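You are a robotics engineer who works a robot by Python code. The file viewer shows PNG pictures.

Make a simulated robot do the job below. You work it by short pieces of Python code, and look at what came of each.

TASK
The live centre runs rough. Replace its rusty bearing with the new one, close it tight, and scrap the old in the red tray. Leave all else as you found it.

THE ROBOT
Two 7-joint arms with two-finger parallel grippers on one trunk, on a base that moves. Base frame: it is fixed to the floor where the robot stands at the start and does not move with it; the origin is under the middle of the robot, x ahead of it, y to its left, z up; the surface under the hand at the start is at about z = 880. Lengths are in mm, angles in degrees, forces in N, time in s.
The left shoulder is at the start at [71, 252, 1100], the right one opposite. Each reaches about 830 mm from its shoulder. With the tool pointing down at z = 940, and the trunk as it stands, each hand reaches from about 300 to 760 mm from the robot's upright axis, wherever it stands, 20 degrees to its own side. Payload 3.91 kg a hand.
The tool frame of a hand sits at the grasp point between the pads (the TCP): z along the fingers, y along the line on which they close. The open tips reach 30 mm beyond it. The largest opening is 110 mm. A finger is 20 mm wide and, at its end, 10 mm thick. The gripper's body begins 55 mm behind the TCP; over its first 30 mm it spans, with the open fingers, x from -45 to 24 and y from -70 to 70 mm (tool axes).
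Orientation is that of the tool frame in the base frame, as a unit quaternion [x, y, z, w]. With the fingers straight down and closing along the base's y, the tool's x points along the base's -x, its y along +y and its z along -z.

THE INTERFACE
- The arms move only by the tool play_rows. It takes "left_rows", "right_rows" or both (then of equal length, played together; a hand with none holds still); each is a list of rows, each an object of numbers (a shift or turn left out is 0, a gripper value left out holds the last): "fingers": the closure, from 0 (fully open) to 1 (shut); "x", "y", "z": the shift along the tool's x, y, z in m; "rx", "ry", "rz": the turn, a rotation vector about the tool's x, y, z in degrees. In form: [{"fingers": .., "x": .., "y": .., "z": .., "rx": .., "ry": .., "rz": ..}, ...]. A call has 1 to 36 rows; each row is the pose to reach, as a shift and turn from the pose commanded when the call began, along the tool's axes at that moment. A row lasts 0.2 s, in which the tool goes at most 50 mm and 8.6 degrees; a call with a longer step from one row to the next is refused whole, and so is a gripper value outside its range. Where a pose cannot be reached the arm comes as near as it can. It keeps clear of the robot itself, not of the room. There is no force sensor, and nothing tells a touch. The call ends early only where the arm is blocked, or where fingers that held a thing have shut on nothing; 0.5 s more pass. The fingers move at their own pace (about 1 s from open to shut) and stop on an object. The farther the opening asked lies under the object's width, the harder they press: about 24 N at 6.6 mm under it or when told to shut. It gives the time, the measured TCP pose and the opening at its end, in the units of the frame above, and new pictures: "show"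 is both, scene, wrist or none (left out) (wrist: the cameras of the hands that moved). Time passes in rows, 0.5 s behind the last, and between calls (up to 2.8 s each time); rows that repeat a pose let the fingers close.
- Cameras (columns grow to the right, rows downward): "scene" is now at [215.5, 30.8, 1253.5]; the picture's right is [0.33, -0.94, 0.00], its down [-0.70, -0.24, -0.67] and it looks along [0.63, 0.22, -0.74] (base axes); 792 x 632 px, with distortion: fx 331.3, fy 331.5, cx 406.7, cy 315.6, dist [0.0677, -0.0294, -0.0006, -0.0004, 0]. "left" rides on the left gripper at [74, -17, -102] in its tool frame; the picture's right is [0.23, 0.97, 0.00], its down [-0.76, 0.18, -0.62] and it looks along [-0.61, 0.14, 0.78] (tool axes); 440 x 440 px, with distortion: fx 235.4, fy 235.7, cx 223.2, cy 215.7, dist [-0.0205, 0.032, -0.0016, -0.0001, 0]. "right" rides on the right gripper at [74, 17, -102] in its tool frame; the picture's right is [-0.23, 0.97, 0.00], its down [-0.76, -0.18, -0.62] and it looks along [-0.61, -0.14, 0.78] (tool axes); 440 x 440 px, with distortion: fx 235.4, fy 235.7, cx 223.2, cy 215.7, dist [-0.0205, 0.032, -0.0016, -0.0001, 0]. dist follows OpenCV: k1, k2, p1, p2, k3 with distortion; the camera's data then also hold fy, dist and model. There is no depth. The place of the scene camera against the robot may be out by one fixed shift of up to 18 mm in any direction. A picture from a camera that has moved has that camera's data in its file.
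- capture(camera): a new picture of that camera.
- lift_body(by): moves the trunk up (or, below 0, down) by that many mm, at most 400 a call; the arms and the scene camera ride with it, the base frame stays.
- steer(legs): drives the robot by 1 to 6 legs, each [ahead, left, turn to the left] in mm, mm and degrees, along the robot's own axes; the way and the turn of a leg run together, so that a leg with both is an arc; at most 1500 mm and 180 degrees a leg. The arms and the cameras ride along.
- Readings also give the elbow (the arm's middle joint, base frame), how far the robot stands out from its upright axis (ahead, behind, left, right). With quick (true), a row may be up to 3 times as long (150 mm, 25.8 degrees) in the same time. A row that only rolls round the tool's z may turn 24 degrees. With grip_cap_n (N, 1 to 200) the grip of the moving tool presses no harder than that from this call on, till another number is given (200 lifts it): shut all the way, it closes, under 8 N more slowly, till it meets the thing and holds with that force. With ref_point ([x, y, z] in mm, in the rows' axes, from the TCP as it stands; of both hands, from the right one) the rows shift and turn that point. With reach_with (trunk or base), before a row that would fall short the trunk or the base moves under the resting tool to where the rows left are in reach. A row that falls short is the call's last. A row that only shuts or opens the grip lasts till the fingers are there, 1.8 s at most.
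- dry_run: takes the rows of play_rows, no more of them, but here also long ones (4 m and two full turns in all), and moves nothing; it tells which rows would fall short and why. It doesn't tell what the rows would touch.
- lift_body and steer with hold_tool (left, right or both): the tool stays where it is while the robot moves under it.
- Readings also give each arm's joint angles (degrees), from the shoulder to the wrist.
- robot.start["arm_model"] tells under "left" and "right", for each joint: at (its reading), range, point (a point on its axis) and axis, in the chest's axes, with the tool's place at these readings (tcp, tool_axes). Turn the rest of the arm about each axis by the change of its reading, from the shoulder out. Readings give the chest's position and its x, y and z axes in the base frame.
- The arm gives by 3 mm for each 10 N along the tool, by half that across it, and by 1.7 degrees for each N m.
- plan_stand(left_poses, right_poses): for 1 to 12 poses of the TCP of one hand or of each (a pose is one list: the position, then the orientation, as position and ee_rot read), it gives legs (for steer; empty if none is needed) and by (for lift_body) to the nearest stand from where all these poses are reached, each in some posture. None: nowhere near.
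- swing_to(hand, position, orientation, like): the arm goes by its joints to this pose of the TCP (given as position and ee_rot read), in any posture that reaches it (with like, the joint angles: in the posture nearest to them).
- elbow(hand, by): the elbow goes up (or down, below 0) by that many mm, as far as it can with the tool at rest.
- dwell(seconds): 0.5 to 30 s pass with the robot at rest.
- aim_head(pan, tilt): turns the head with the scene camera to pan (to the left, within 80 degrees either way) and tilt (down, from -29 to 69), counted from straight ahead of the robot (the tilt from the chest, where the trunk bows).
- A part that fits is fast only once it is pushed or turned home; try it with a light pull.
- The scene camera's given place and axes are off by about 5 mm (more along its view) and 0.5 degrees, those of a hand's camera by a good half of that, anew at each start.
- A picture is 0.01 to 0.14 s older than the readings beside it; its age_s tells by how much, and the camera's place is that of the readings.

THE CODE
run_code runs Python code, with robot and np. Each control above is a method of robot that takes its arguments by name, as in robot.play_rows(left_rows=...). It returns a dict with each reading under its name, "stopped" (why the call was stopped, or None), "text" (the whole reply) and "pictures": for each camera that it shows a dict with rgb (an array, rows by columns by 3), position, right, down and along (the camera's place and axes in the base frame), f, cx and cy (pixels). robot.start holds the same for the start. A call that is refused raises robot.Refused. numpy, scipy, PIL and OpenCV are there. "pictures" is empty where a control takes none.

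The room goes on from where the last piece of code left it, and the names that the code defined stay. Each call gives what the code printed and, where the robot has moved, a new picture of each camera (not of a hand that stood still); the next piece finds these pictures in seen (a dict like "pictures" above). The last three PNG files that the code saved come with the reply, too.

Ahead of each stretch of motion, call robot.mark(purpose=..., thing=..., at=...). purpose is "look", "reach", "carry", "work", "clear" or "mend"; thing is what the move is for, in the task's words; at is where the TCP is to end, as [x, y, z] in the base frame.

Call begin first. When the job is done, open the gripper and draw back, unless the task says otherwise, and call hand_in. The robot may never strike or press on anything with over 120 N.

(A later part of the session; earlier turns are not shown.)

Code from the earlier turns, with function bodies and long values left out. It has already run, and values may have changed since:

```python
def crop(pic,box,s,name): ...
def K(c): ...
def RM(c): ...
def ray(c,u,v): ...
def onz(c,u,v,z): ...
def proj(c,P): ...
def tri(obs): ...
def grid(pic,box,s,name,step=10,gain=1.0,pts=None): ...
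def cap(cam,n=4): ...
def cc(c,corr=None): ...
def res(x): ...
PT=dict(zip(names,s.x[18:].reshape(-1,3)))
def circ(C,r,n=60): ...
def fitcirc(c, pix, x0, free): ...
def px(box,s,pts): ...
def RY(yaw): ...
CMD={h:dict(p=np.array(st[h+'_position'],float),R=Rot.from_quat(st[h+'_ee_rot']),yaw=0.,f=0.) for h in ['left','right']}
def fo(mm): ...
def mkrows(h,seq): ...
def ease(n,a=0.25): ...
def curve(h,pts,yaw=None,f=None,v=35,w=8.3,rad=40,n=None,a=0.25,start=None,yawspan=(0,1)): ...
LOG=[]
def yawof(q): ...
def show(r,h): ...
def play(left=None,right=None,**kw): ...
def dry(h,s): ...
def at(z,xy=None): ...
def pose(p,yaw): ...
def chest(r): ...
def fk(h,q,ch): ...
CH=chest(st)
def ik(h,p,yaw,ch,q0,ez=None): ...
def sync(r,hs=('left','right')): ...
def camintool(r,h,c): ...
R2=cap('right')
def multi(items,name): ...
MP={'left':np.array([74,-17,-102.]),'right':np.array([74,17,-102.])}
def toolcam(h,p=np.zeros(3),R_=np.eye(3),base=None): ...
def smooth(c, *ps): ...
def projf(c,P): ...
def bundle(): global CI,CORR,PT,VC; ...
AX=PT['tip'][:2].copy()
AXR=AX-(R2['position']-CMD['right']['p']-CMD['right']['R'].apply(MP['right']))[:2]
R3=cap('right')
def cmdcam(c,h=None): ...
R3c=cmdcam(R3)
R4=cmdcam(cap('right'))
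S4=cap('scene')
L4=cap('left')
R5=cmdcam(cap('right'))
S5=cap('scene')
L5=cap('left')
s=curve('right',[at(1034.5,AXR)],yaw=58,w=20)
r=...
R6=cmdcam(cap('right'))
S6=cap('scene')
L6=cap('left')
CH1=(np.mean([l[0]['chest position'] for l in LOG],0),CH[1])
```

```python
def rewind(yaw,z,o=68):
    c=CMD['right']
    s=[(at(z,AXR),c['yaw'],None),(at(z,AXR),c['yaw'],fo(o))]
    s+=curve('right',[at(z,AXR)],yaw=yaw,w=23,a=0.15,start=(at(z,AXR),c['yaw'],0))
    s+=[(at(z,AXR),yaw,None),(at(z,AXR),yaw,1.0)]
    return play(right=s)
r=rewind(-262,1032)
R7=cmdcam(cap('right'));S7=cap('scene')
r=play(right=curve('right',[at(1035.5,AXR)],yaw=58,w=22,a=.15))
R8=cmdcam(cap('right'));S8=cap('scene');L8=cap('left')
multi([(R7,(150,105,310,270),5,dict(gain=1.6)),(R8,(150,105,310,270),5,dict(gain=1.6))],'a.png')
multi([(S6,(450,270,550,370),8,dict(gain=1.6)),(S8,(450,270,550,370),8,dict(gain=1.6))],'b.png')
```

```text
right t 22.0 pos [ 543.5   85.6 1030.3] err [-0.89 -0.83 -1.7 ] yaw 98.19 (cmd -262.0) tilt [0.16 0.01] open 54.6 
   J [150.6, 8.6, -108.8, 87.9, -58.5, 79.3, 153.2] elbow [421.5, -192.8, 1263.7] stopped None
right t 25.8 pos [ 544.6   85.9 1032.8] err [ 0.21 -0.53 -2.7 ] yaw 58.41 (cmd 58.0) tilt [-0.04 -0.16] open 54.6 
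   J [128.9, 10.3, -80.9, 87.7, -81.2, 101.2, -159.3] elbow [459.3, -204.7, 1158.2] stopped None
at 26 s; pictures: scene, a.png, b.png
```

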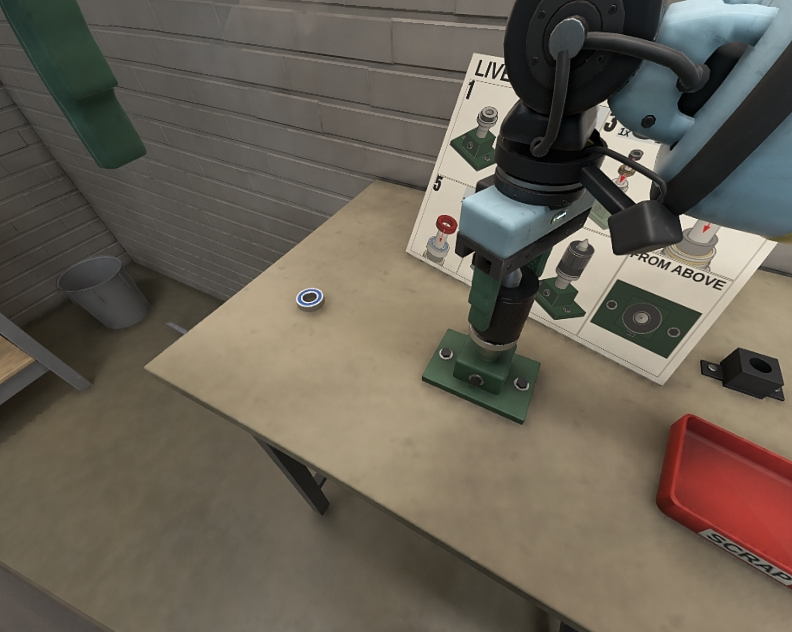

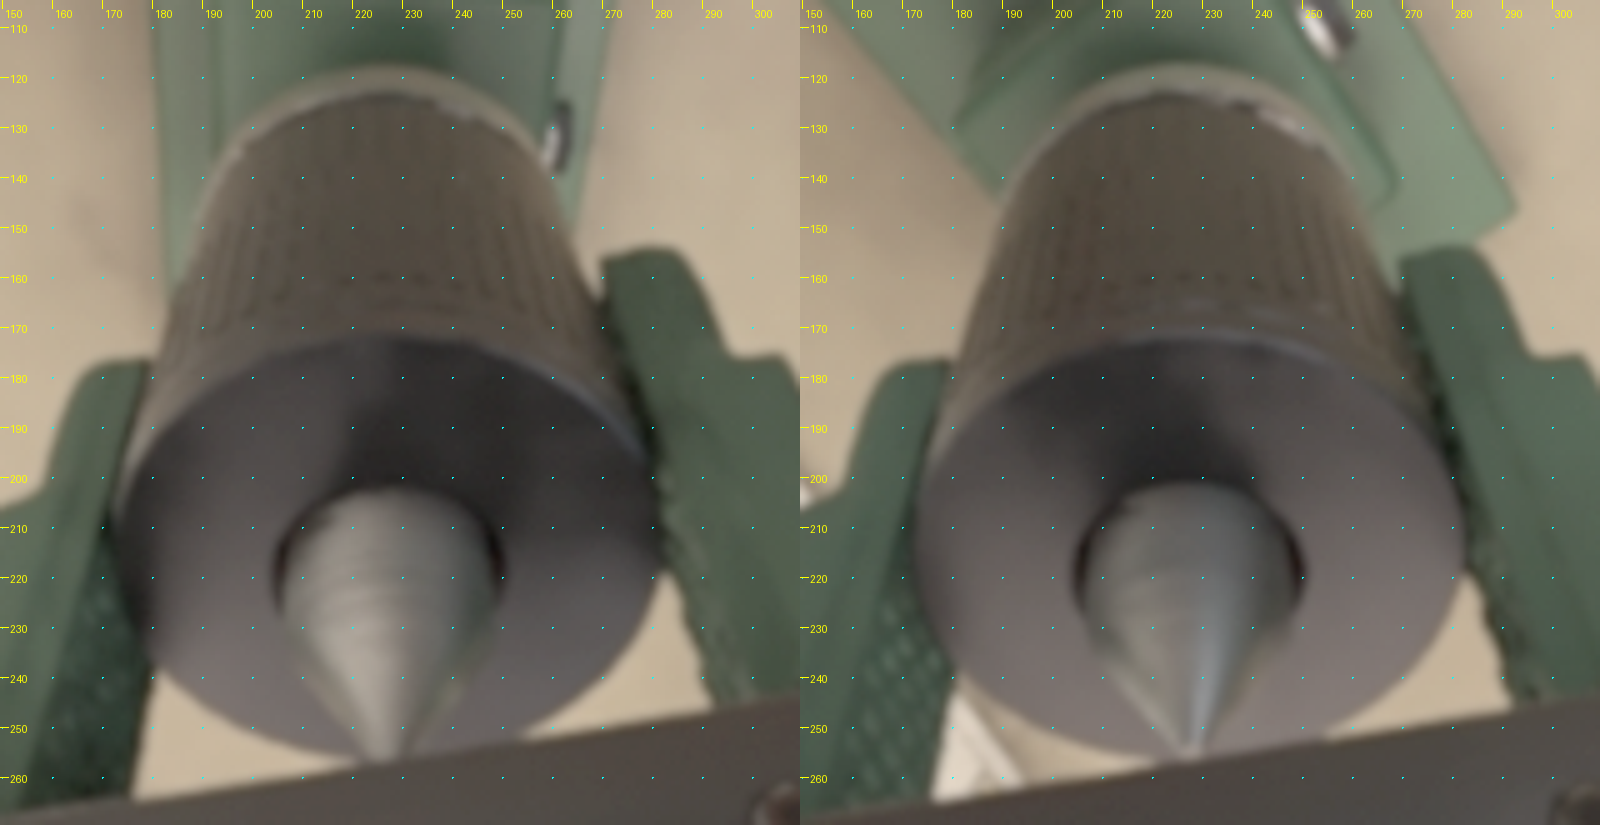

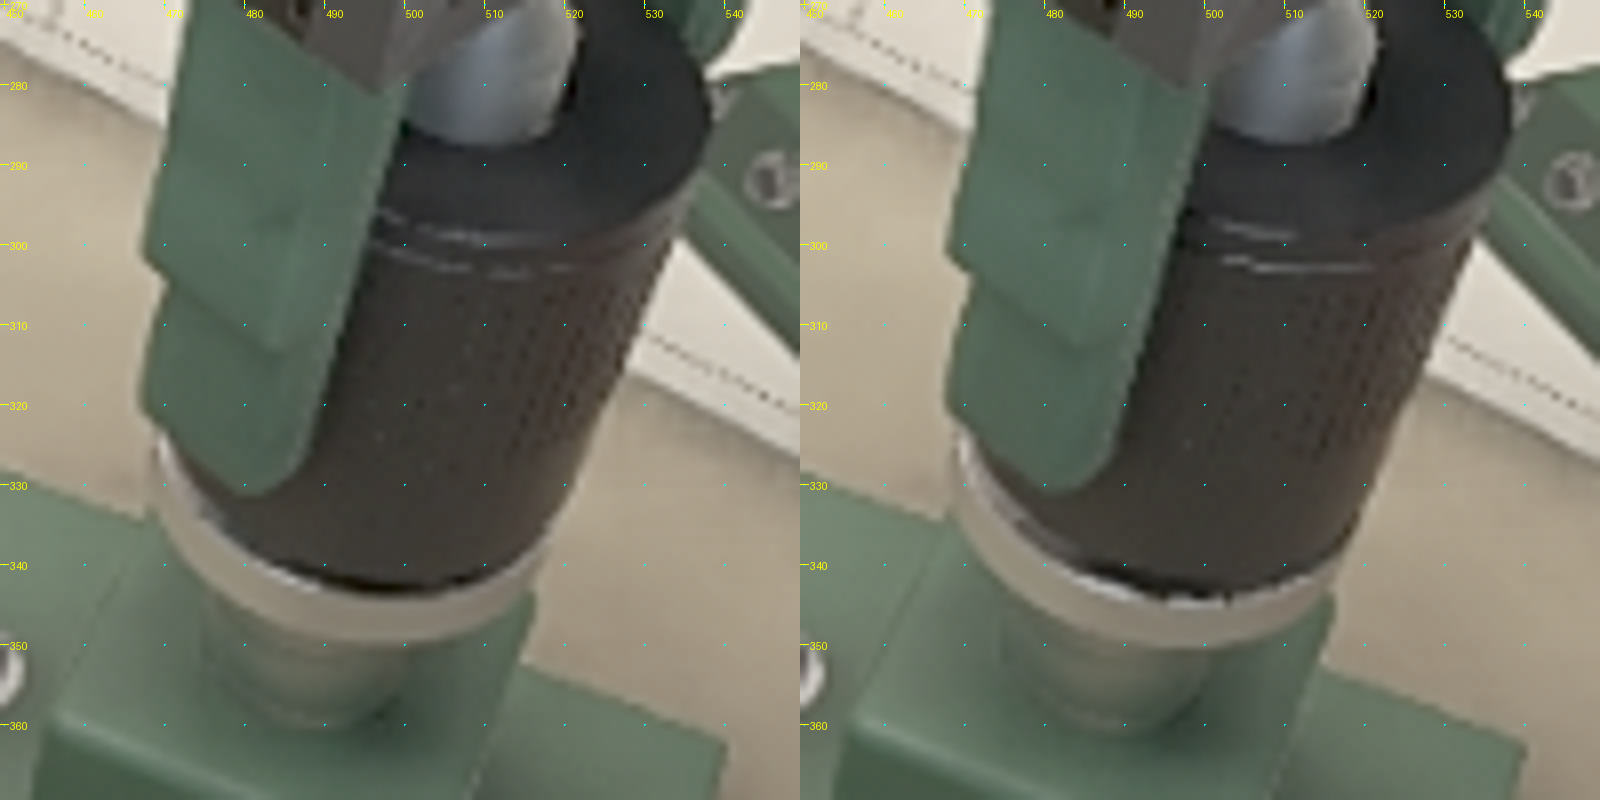

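```python
r=play(right=curve('right',[at(1038.5,AXR)],n=2))
print(r['text'])
R9=cmdcam(cap('right'));S9=cap('scene')
multi([(R8,(150,105,310,270),5,dict(gain=1.6)),(R9,(150,105,310,270),5,dict(gain=1.6))],'a.png')
multi([(S8,(450,270,550,370),8,dict(gain=1.6)),(S9,(450,270,550,370),8,dict(gain=1.6))],'b.png')
```

```text
right t 26.3 pos [ 544.6   85.9 1032.8] err [ 0.21 -0.53 -5.7 ] yaw 58.41 (cmd 58.0) tilt [-0.04 -0.16] open 54.6 
   J [128.9, 10.3, -80.9, 87.7, -81.1, 101.2, -159.3] elbow [459.3, -204.7, 1158.2] stopped None
clock: 26.3
left_position: [400.8, 342.6, 1213.7]
left_ee_rot: [-0.001, 1.0, 0.0, 0.0]
left_opening: 110.0
left_joint angles: [19.0, 132.6, 49.4, 112.5, -38.1, 98.1, -130.1]
left_elbow: [193.5, 558.7, 1335.9]
right_position: [544.6, 85.9, 1032.8]
right_ee_rot: [-0.488, 0.873, -0.001, -0.001]
right_opening: 54.6
right_joint angles: [128.9, 10.3, -80.9, 87.7, -81.1, 101.2, -159.3]
right_elbow: [459.3, -204.7, 1158.2]
right joints allow a turn about the tool's z of: [350.0, -10.0]
trunk travel left (down, up): [-365.0, 150.0]
robot x, y, heading: [58.6, 78.1, -0.2]
stands out: [545.0, 302.0, 561.0, 346.0]
chest position: [114.2, 78.4, 1111.1]
chest axes: [[0.8688, 0.0012, -0.4951], [-0.0014, 1.0, 0.0], [0.4951, 0.0007, 0.8688]]
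head pan, tilt: [19.3, 47.9]
at 26 s; pictures: scene, a.png, b.png
```

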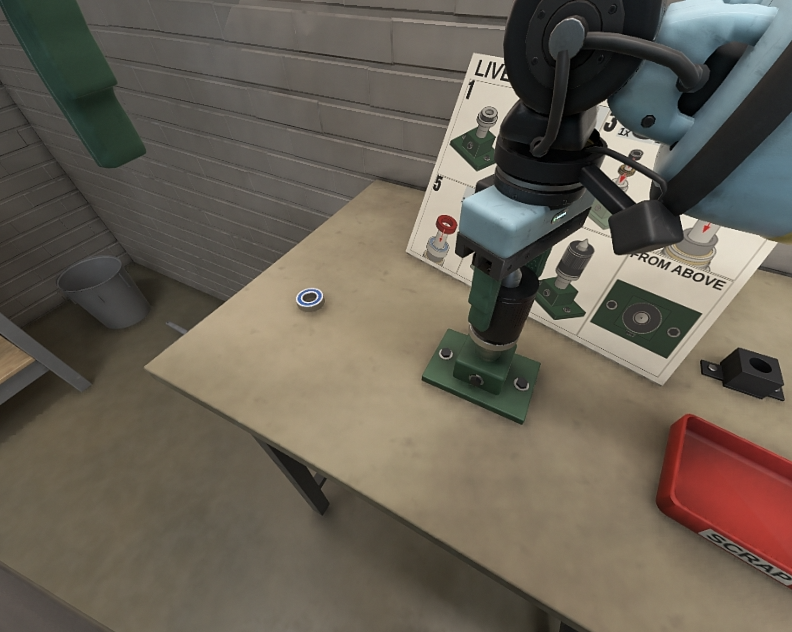

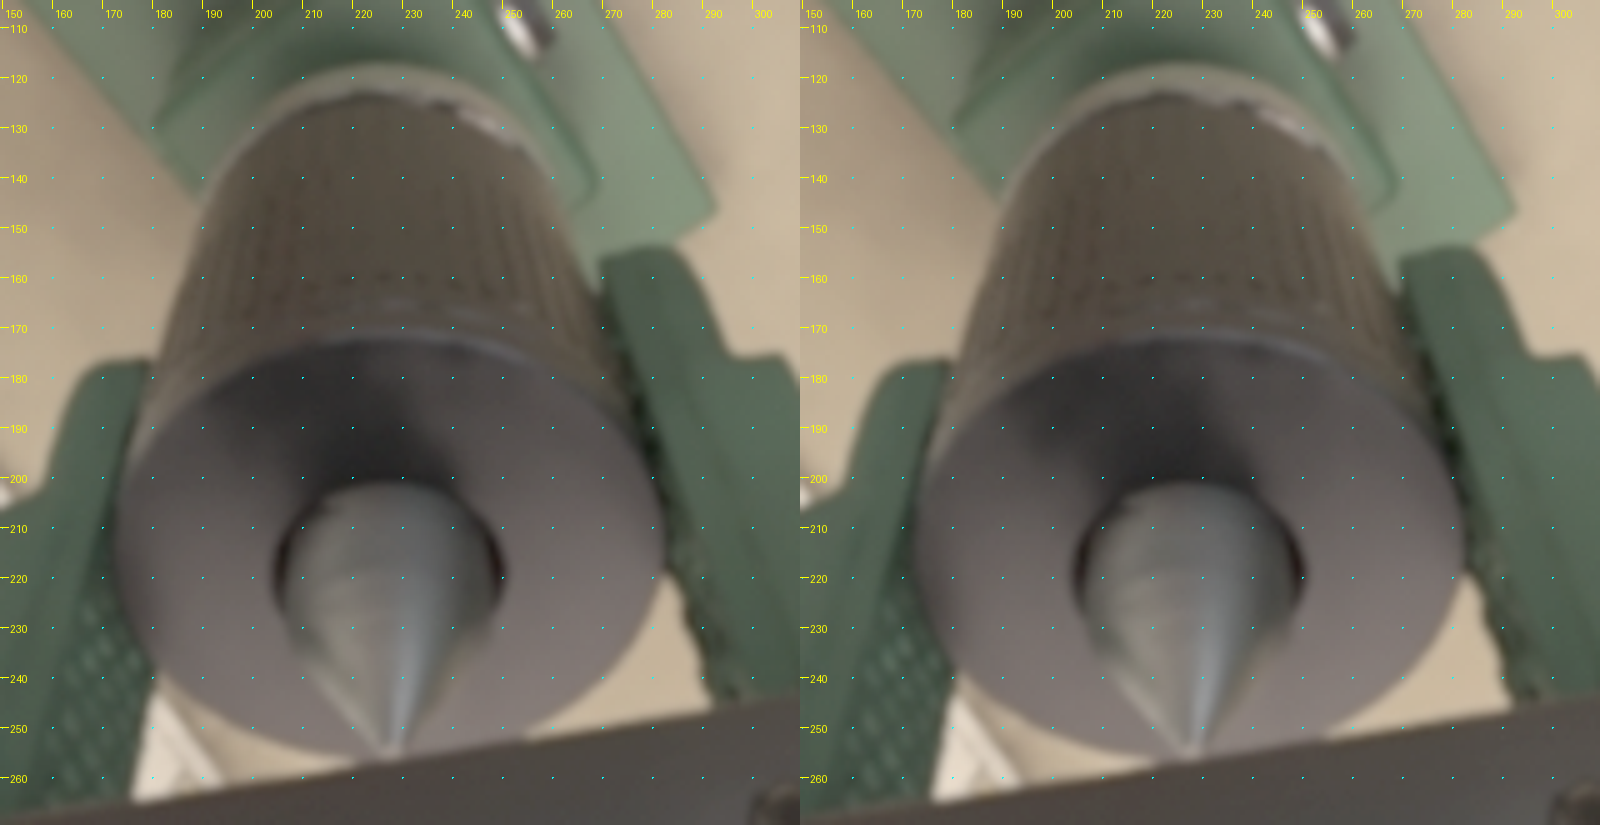

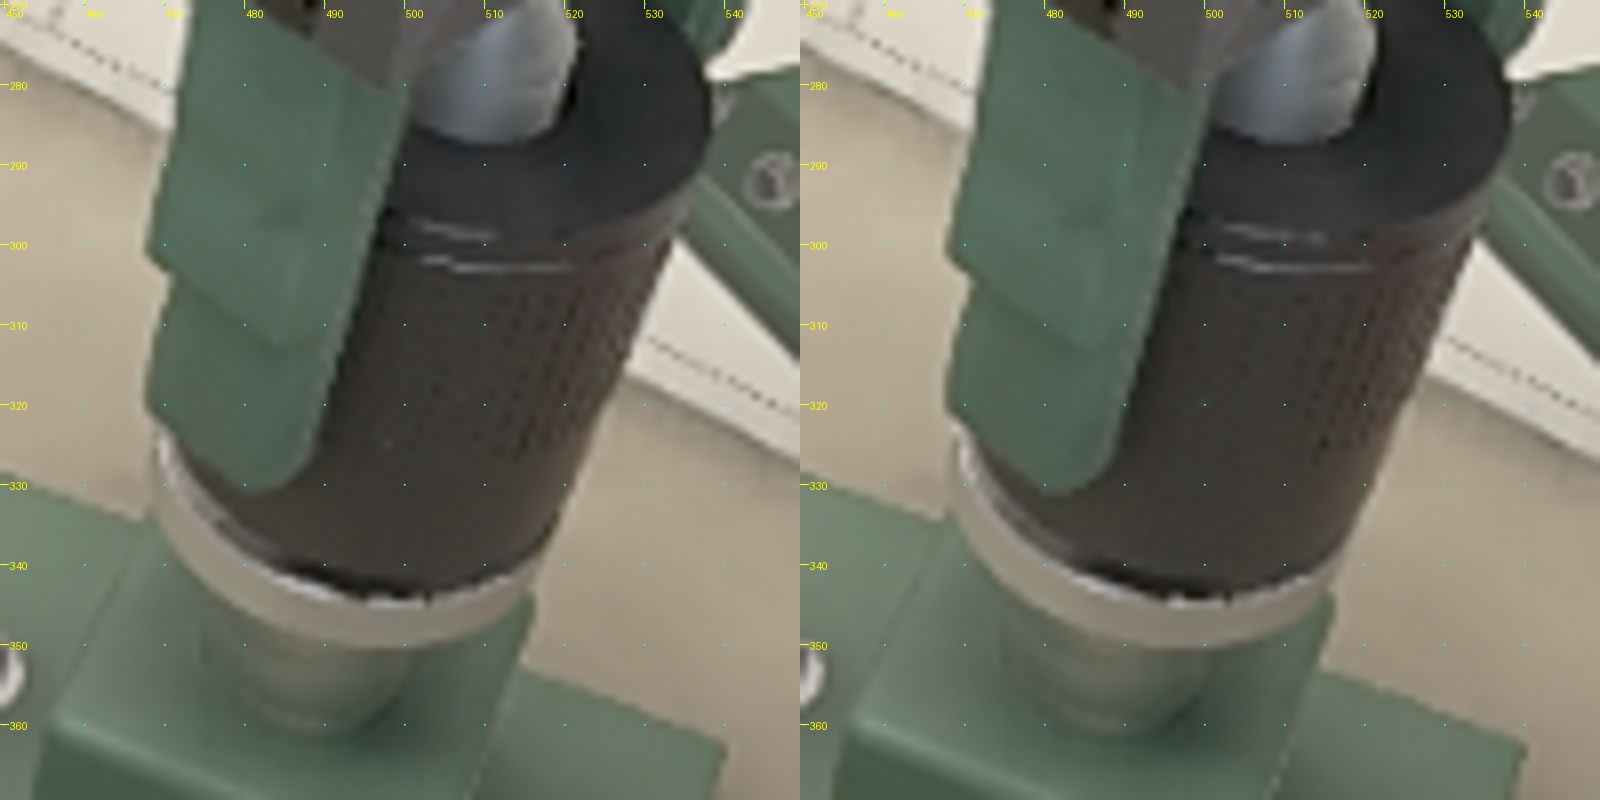

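```python
r=rewind(-262,1033.3)
r=play(right=curve('right',[at(1038.5,AXR)],yaw=58,w=22,a=.15))
R10=cmdcam(cap('right'));S10=cap('scene')
multi([(R9,(150,105,310,270),5,dict(gain=1.6)),(R10,(150,105,310,270),5,dict(gain=1.6))],'a.png')
multi([(S9,(450,270,550,370),8,dict(gain=1.6)),(S10,(450,270,550,370),8,dict(gain=1.6))],'b.png')
```

```text
right t 31.6 pos [ 544.3   85.9 1032.4] err [-0.09 -0.53 -0.9 ] yaw 98.19 (cmd -262.0) tilt [-0.16 -0.01] open 53.8 
   J [150.1, 8.8, -107.9, 87.7, -59.0, 80.1, 153.3] elbow [423.6, -197.0, 1260.9] stopped None
right t 35.4 pos [ 543.    87.2 1034. ] err [-1.39  0.77 -4.5 ] yaw 58.41 (cmd 58.0) tilt [-0.1  -0.06] open 53.9 
   J [128.5, 10.2, -79.8, 87.8, -81.7, 102.0, -159.1] elbow [458.7, -204.3, 1156.5] stopped None
at 35 s; pictures: scene, a.png, b.png
```

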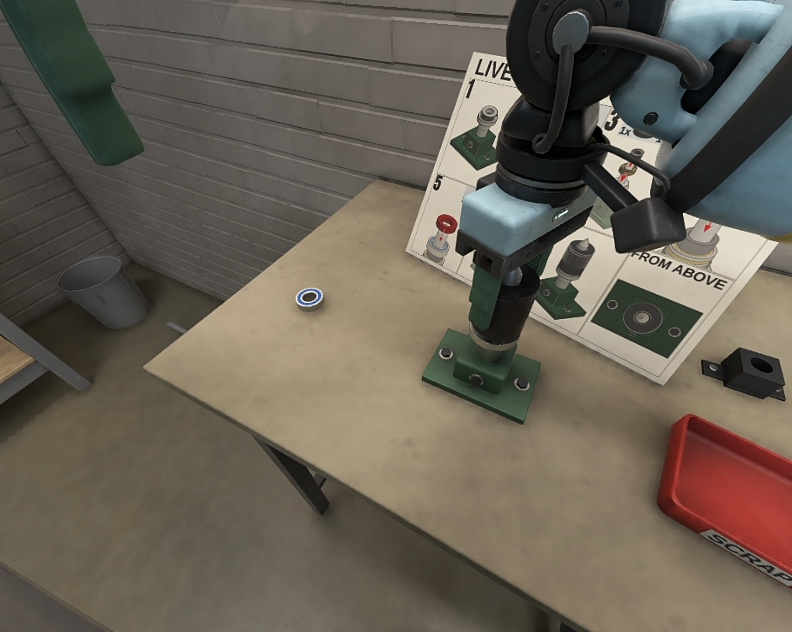

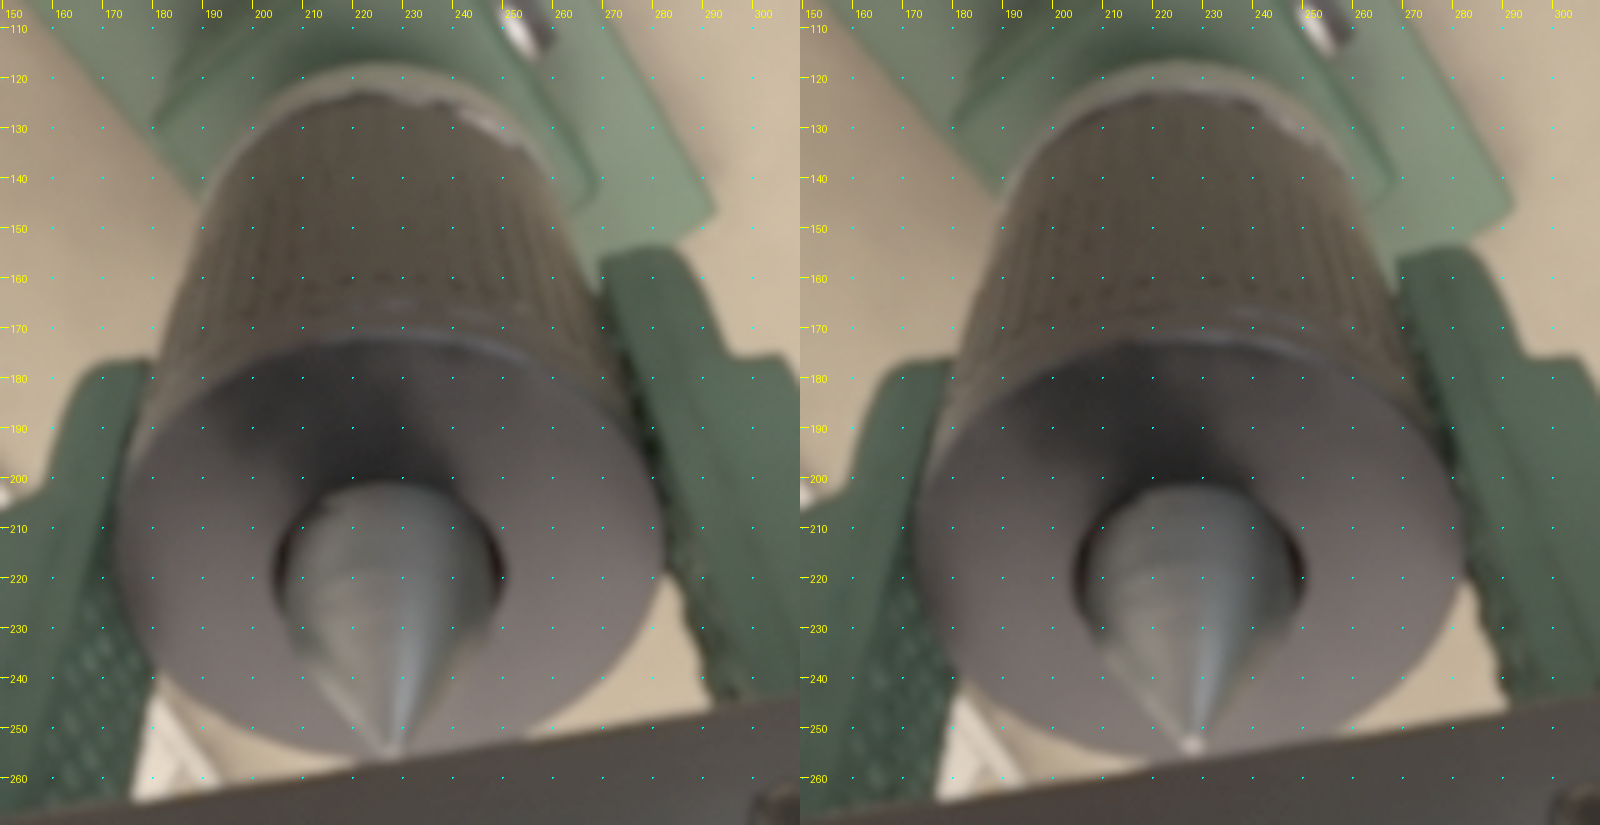

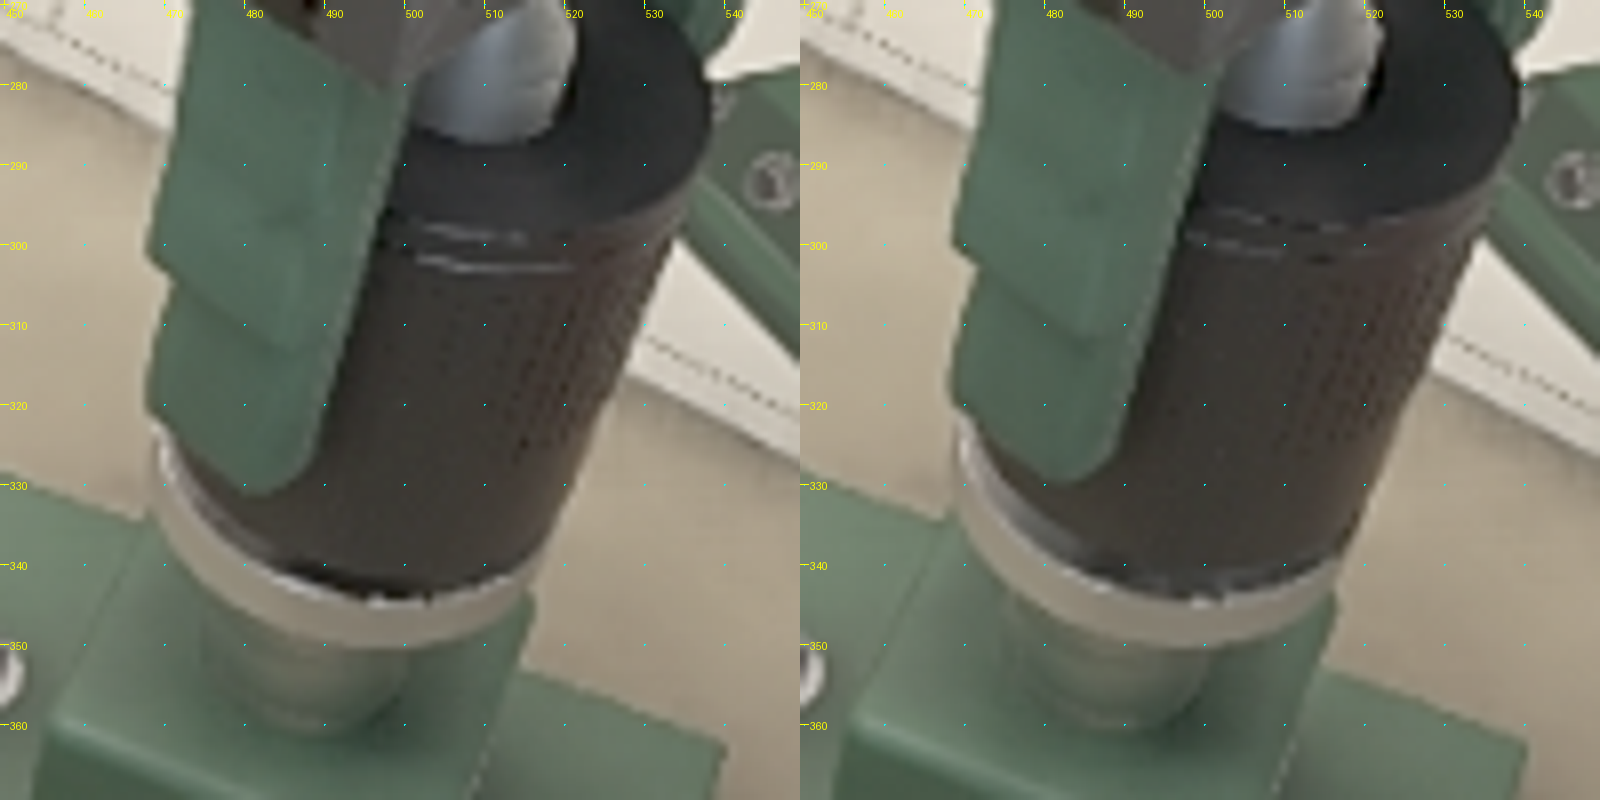

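```python
r=rewind(-262,1034.7)
r=play(right=curve('right',[at(1040.3,AXR)],yaw=58,w=22,a=.15))
R11=cmdcam(cap('right'));S11=cap('scene')
multi([(R10,(150,105,310,270),5,dict(gain=1.6)),(R11,(150,105,310,270),5,dict(gain=1.6))],'a.png')
multi([(S10,(450,270,550,370),8,dict(gain=1.6)),(S11,(450,270,550,370),8,dict(gain=1.6))],'b.png')
```

```text
right t 40.6 pos [ 542.8   87.2 1034. ] err [-1.59  0.77 -0.7 ] yaw 98.03 (cmd -262.0) tilt [-0.26  0.23] open 54.5 
   J [149.9, 8.9, -107.6, 87.7, -59.0, 80.3, 153.4] elbow [425.3, -196.9, 1260.7] stopped None
right t 44.4 pos [ 543.    86.5 1036.7] err [-1.39  0.07 -3.6 ] yaw 58.41 (cmd 58.0) tilt [0.2  0.11] open 54.6 
   J [128.1, 10.2, -79.0, 87.8, -82.1, 102.5, -159.2] elbow [459.7, -202.8, 1153.4] stopped None
at 44 s; pictures: scene, a.png, b.png
```

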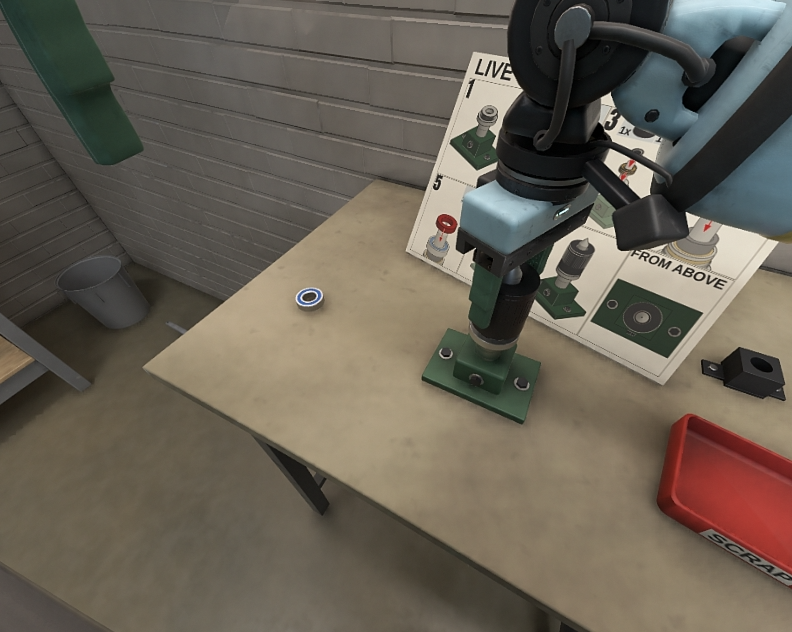

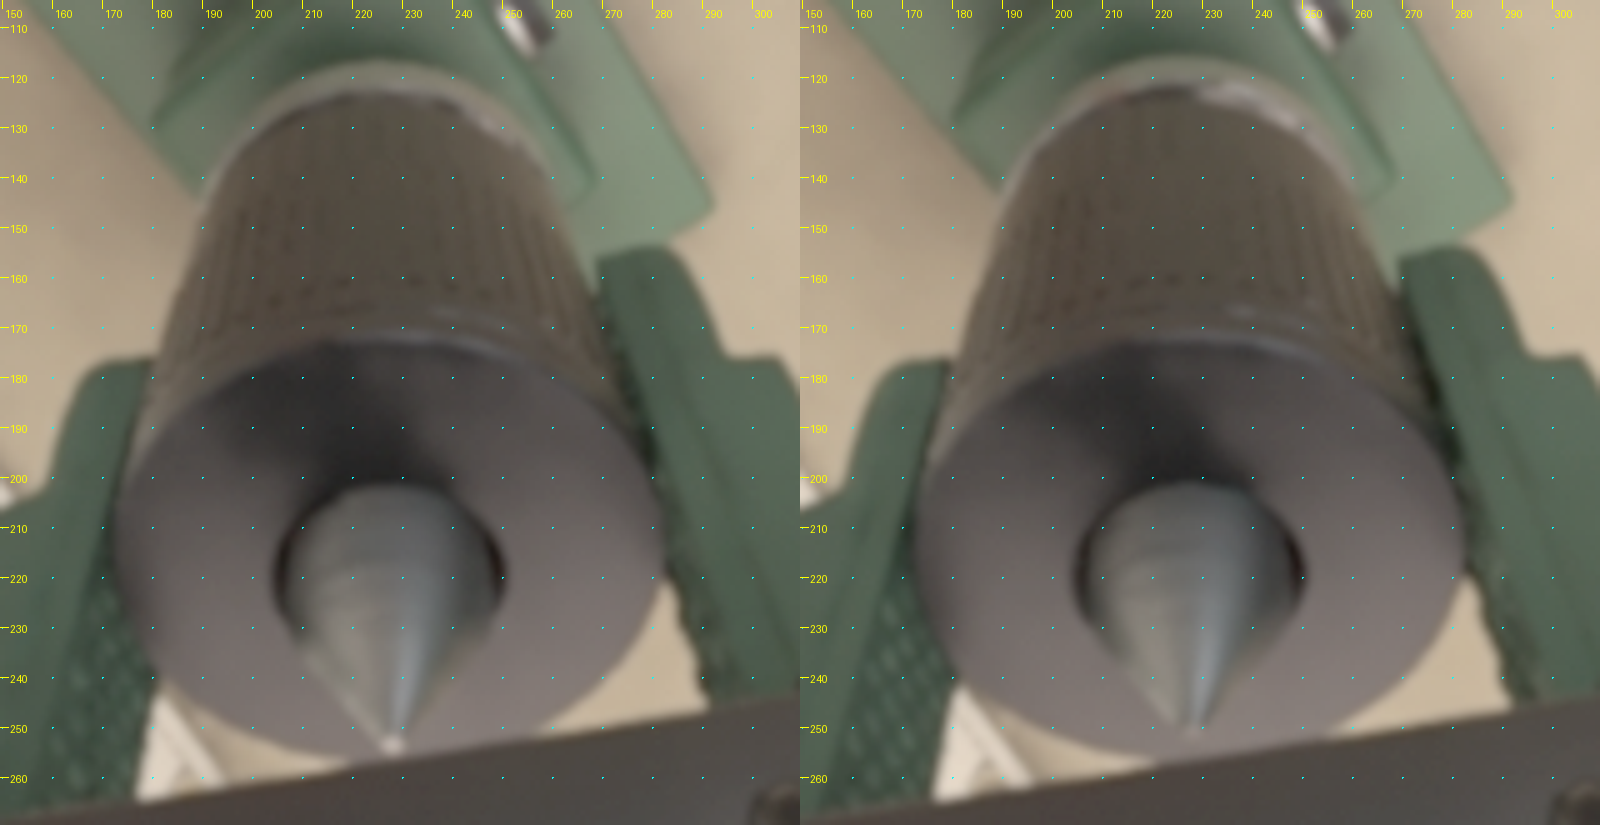

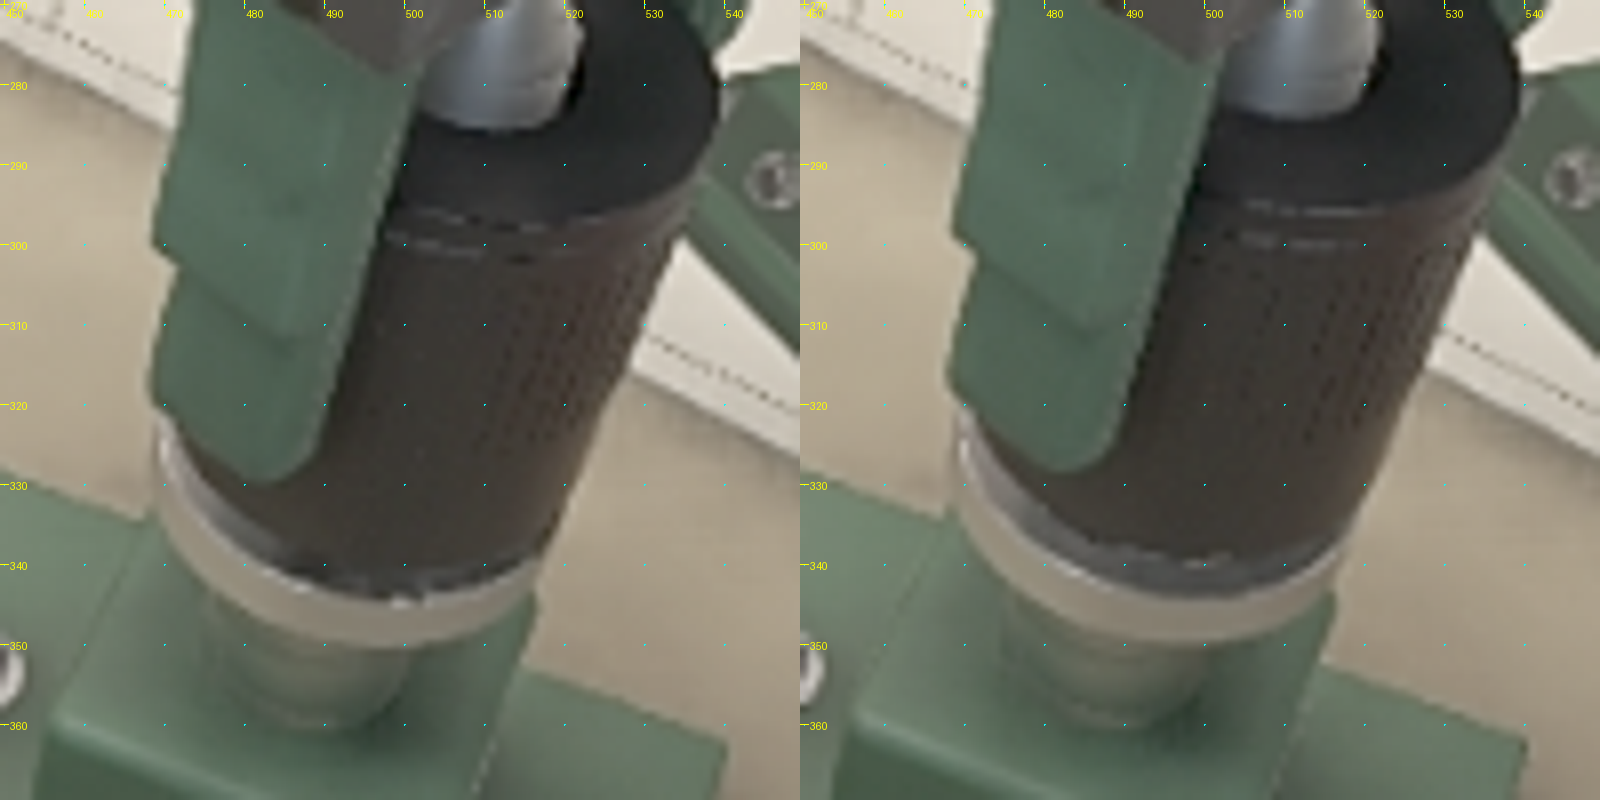

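```python
r=play(right=curve('right',[at(1043.5,AXR)],n=2))
R12=cmdcam(cap('right'));S12=cap('scene')
multi([(R11,(150,105,310,270),5,dict(gain=1.6)),(R12,(150,105,310,270),5,dict(gain=1.6))],'a.png')
multi([(S11,(450,270,550,370),8,dict(gain=1.6)),(S12,(450,270,550,370),8,dict(gain=1.6))],'b.png')
```

```text
right t 44.8 pos [ 543.    86.5 1036.7] err [-1.39  0.07 -6.8 ] yaw 58.41 (cmd 58.0) tilt [0.1  0.06] open 54.6 
   J [128.2, 10.2, -79.0, 87.8, -82.1, 102.5, -159.1] elbow [458.6, -202.2, 1152.7] stopped None
at 45 s; pictures: scene, a.png, b.png
```

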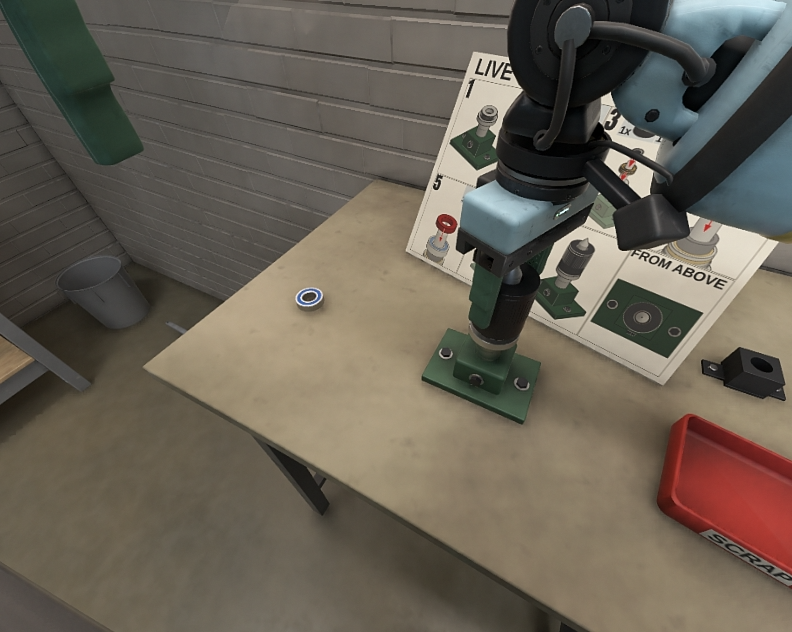

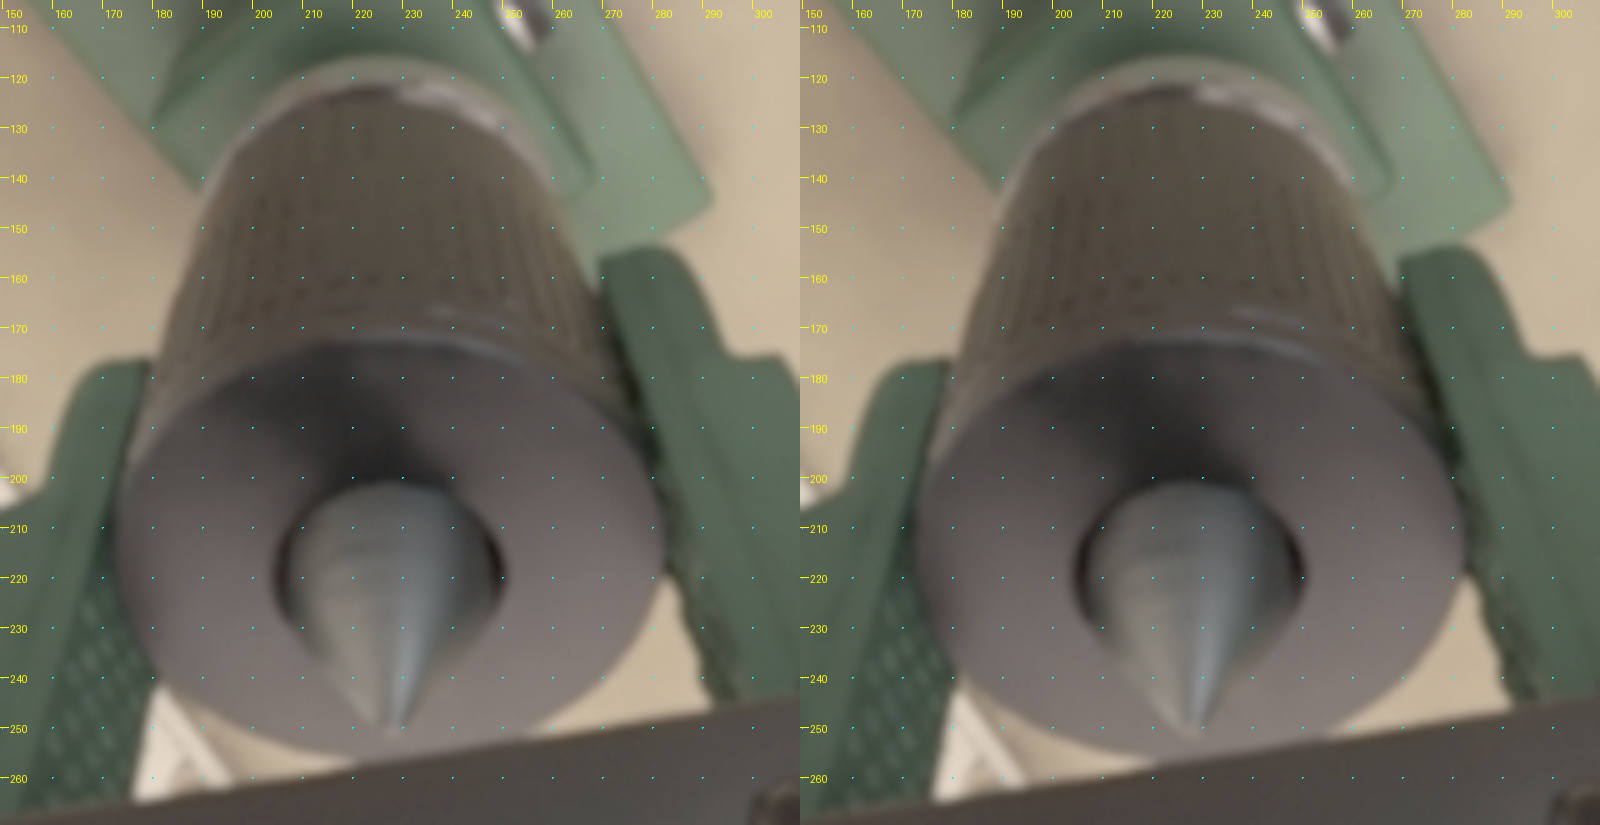

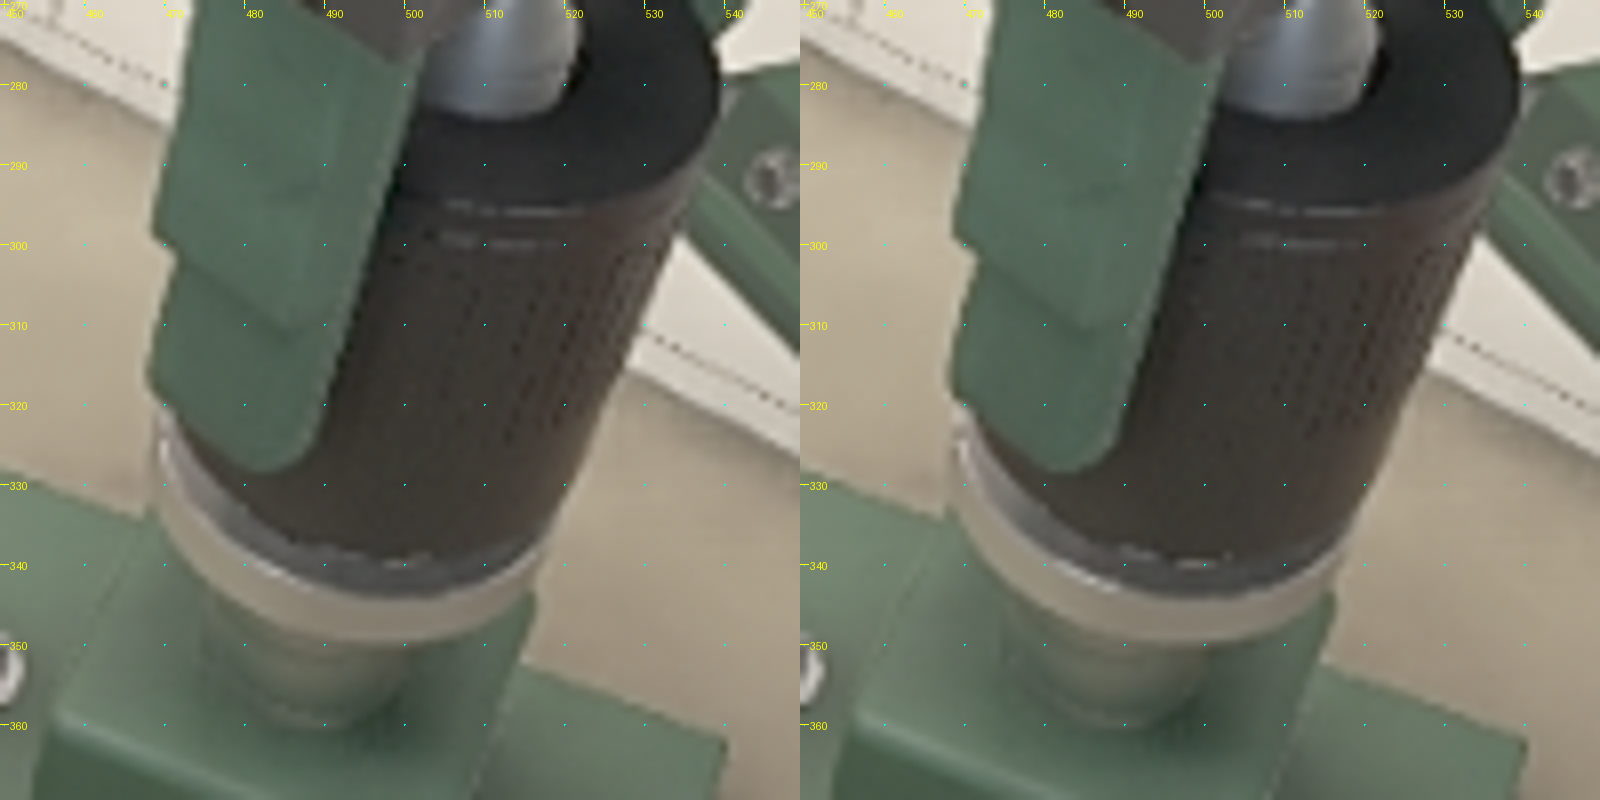

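```python
r=rewind(-262,1037.7)
r=play(right=curve('right',[at(1044.5,AXR)],yaw=30,w=22,a=.15))
R13=cmdcam(cap('right'));S13=cap('scene')
multi([(R12,(150,105,310,270),5,dict(gain=1.6)),(R13,(150,105,310,270),5,dict(gain=1.6))],'a.png')
multi([(S12,(450,270,550,370),8,dict(gain=1.6)),(S13,(450,270,550,370),8,dict(gain=1.6))],'b.png')
```

```text
right t 50.2 pos [ 543.8   87.1 1037.8] err [-0.59  0.67  0.1 ] yaw 98.27 (cmd -262.0) tilt [-0.19  0.31] open 54.8 
   J [149.4, 9.1, -106.3, 87.5, -59.8, 81.4, 153.7] elbow [425.9, -198.5, 1257.4] stopped None
right t 53.9 pos [ 545.2   85.  1042.6] err [ 0.81 -1.43 -1.9 ] yaw 30.38 (cmd 30.0) tilt [-0.33 -0.09] open 54.8 
   J [132.2, 10.4, -83.6, 86.6, -77.7, 99.4, -132.4] elbow [451.8, -199.9, 1178.3] stopped None
at 54 s; pictures: scene, right, a.png, b.png
```

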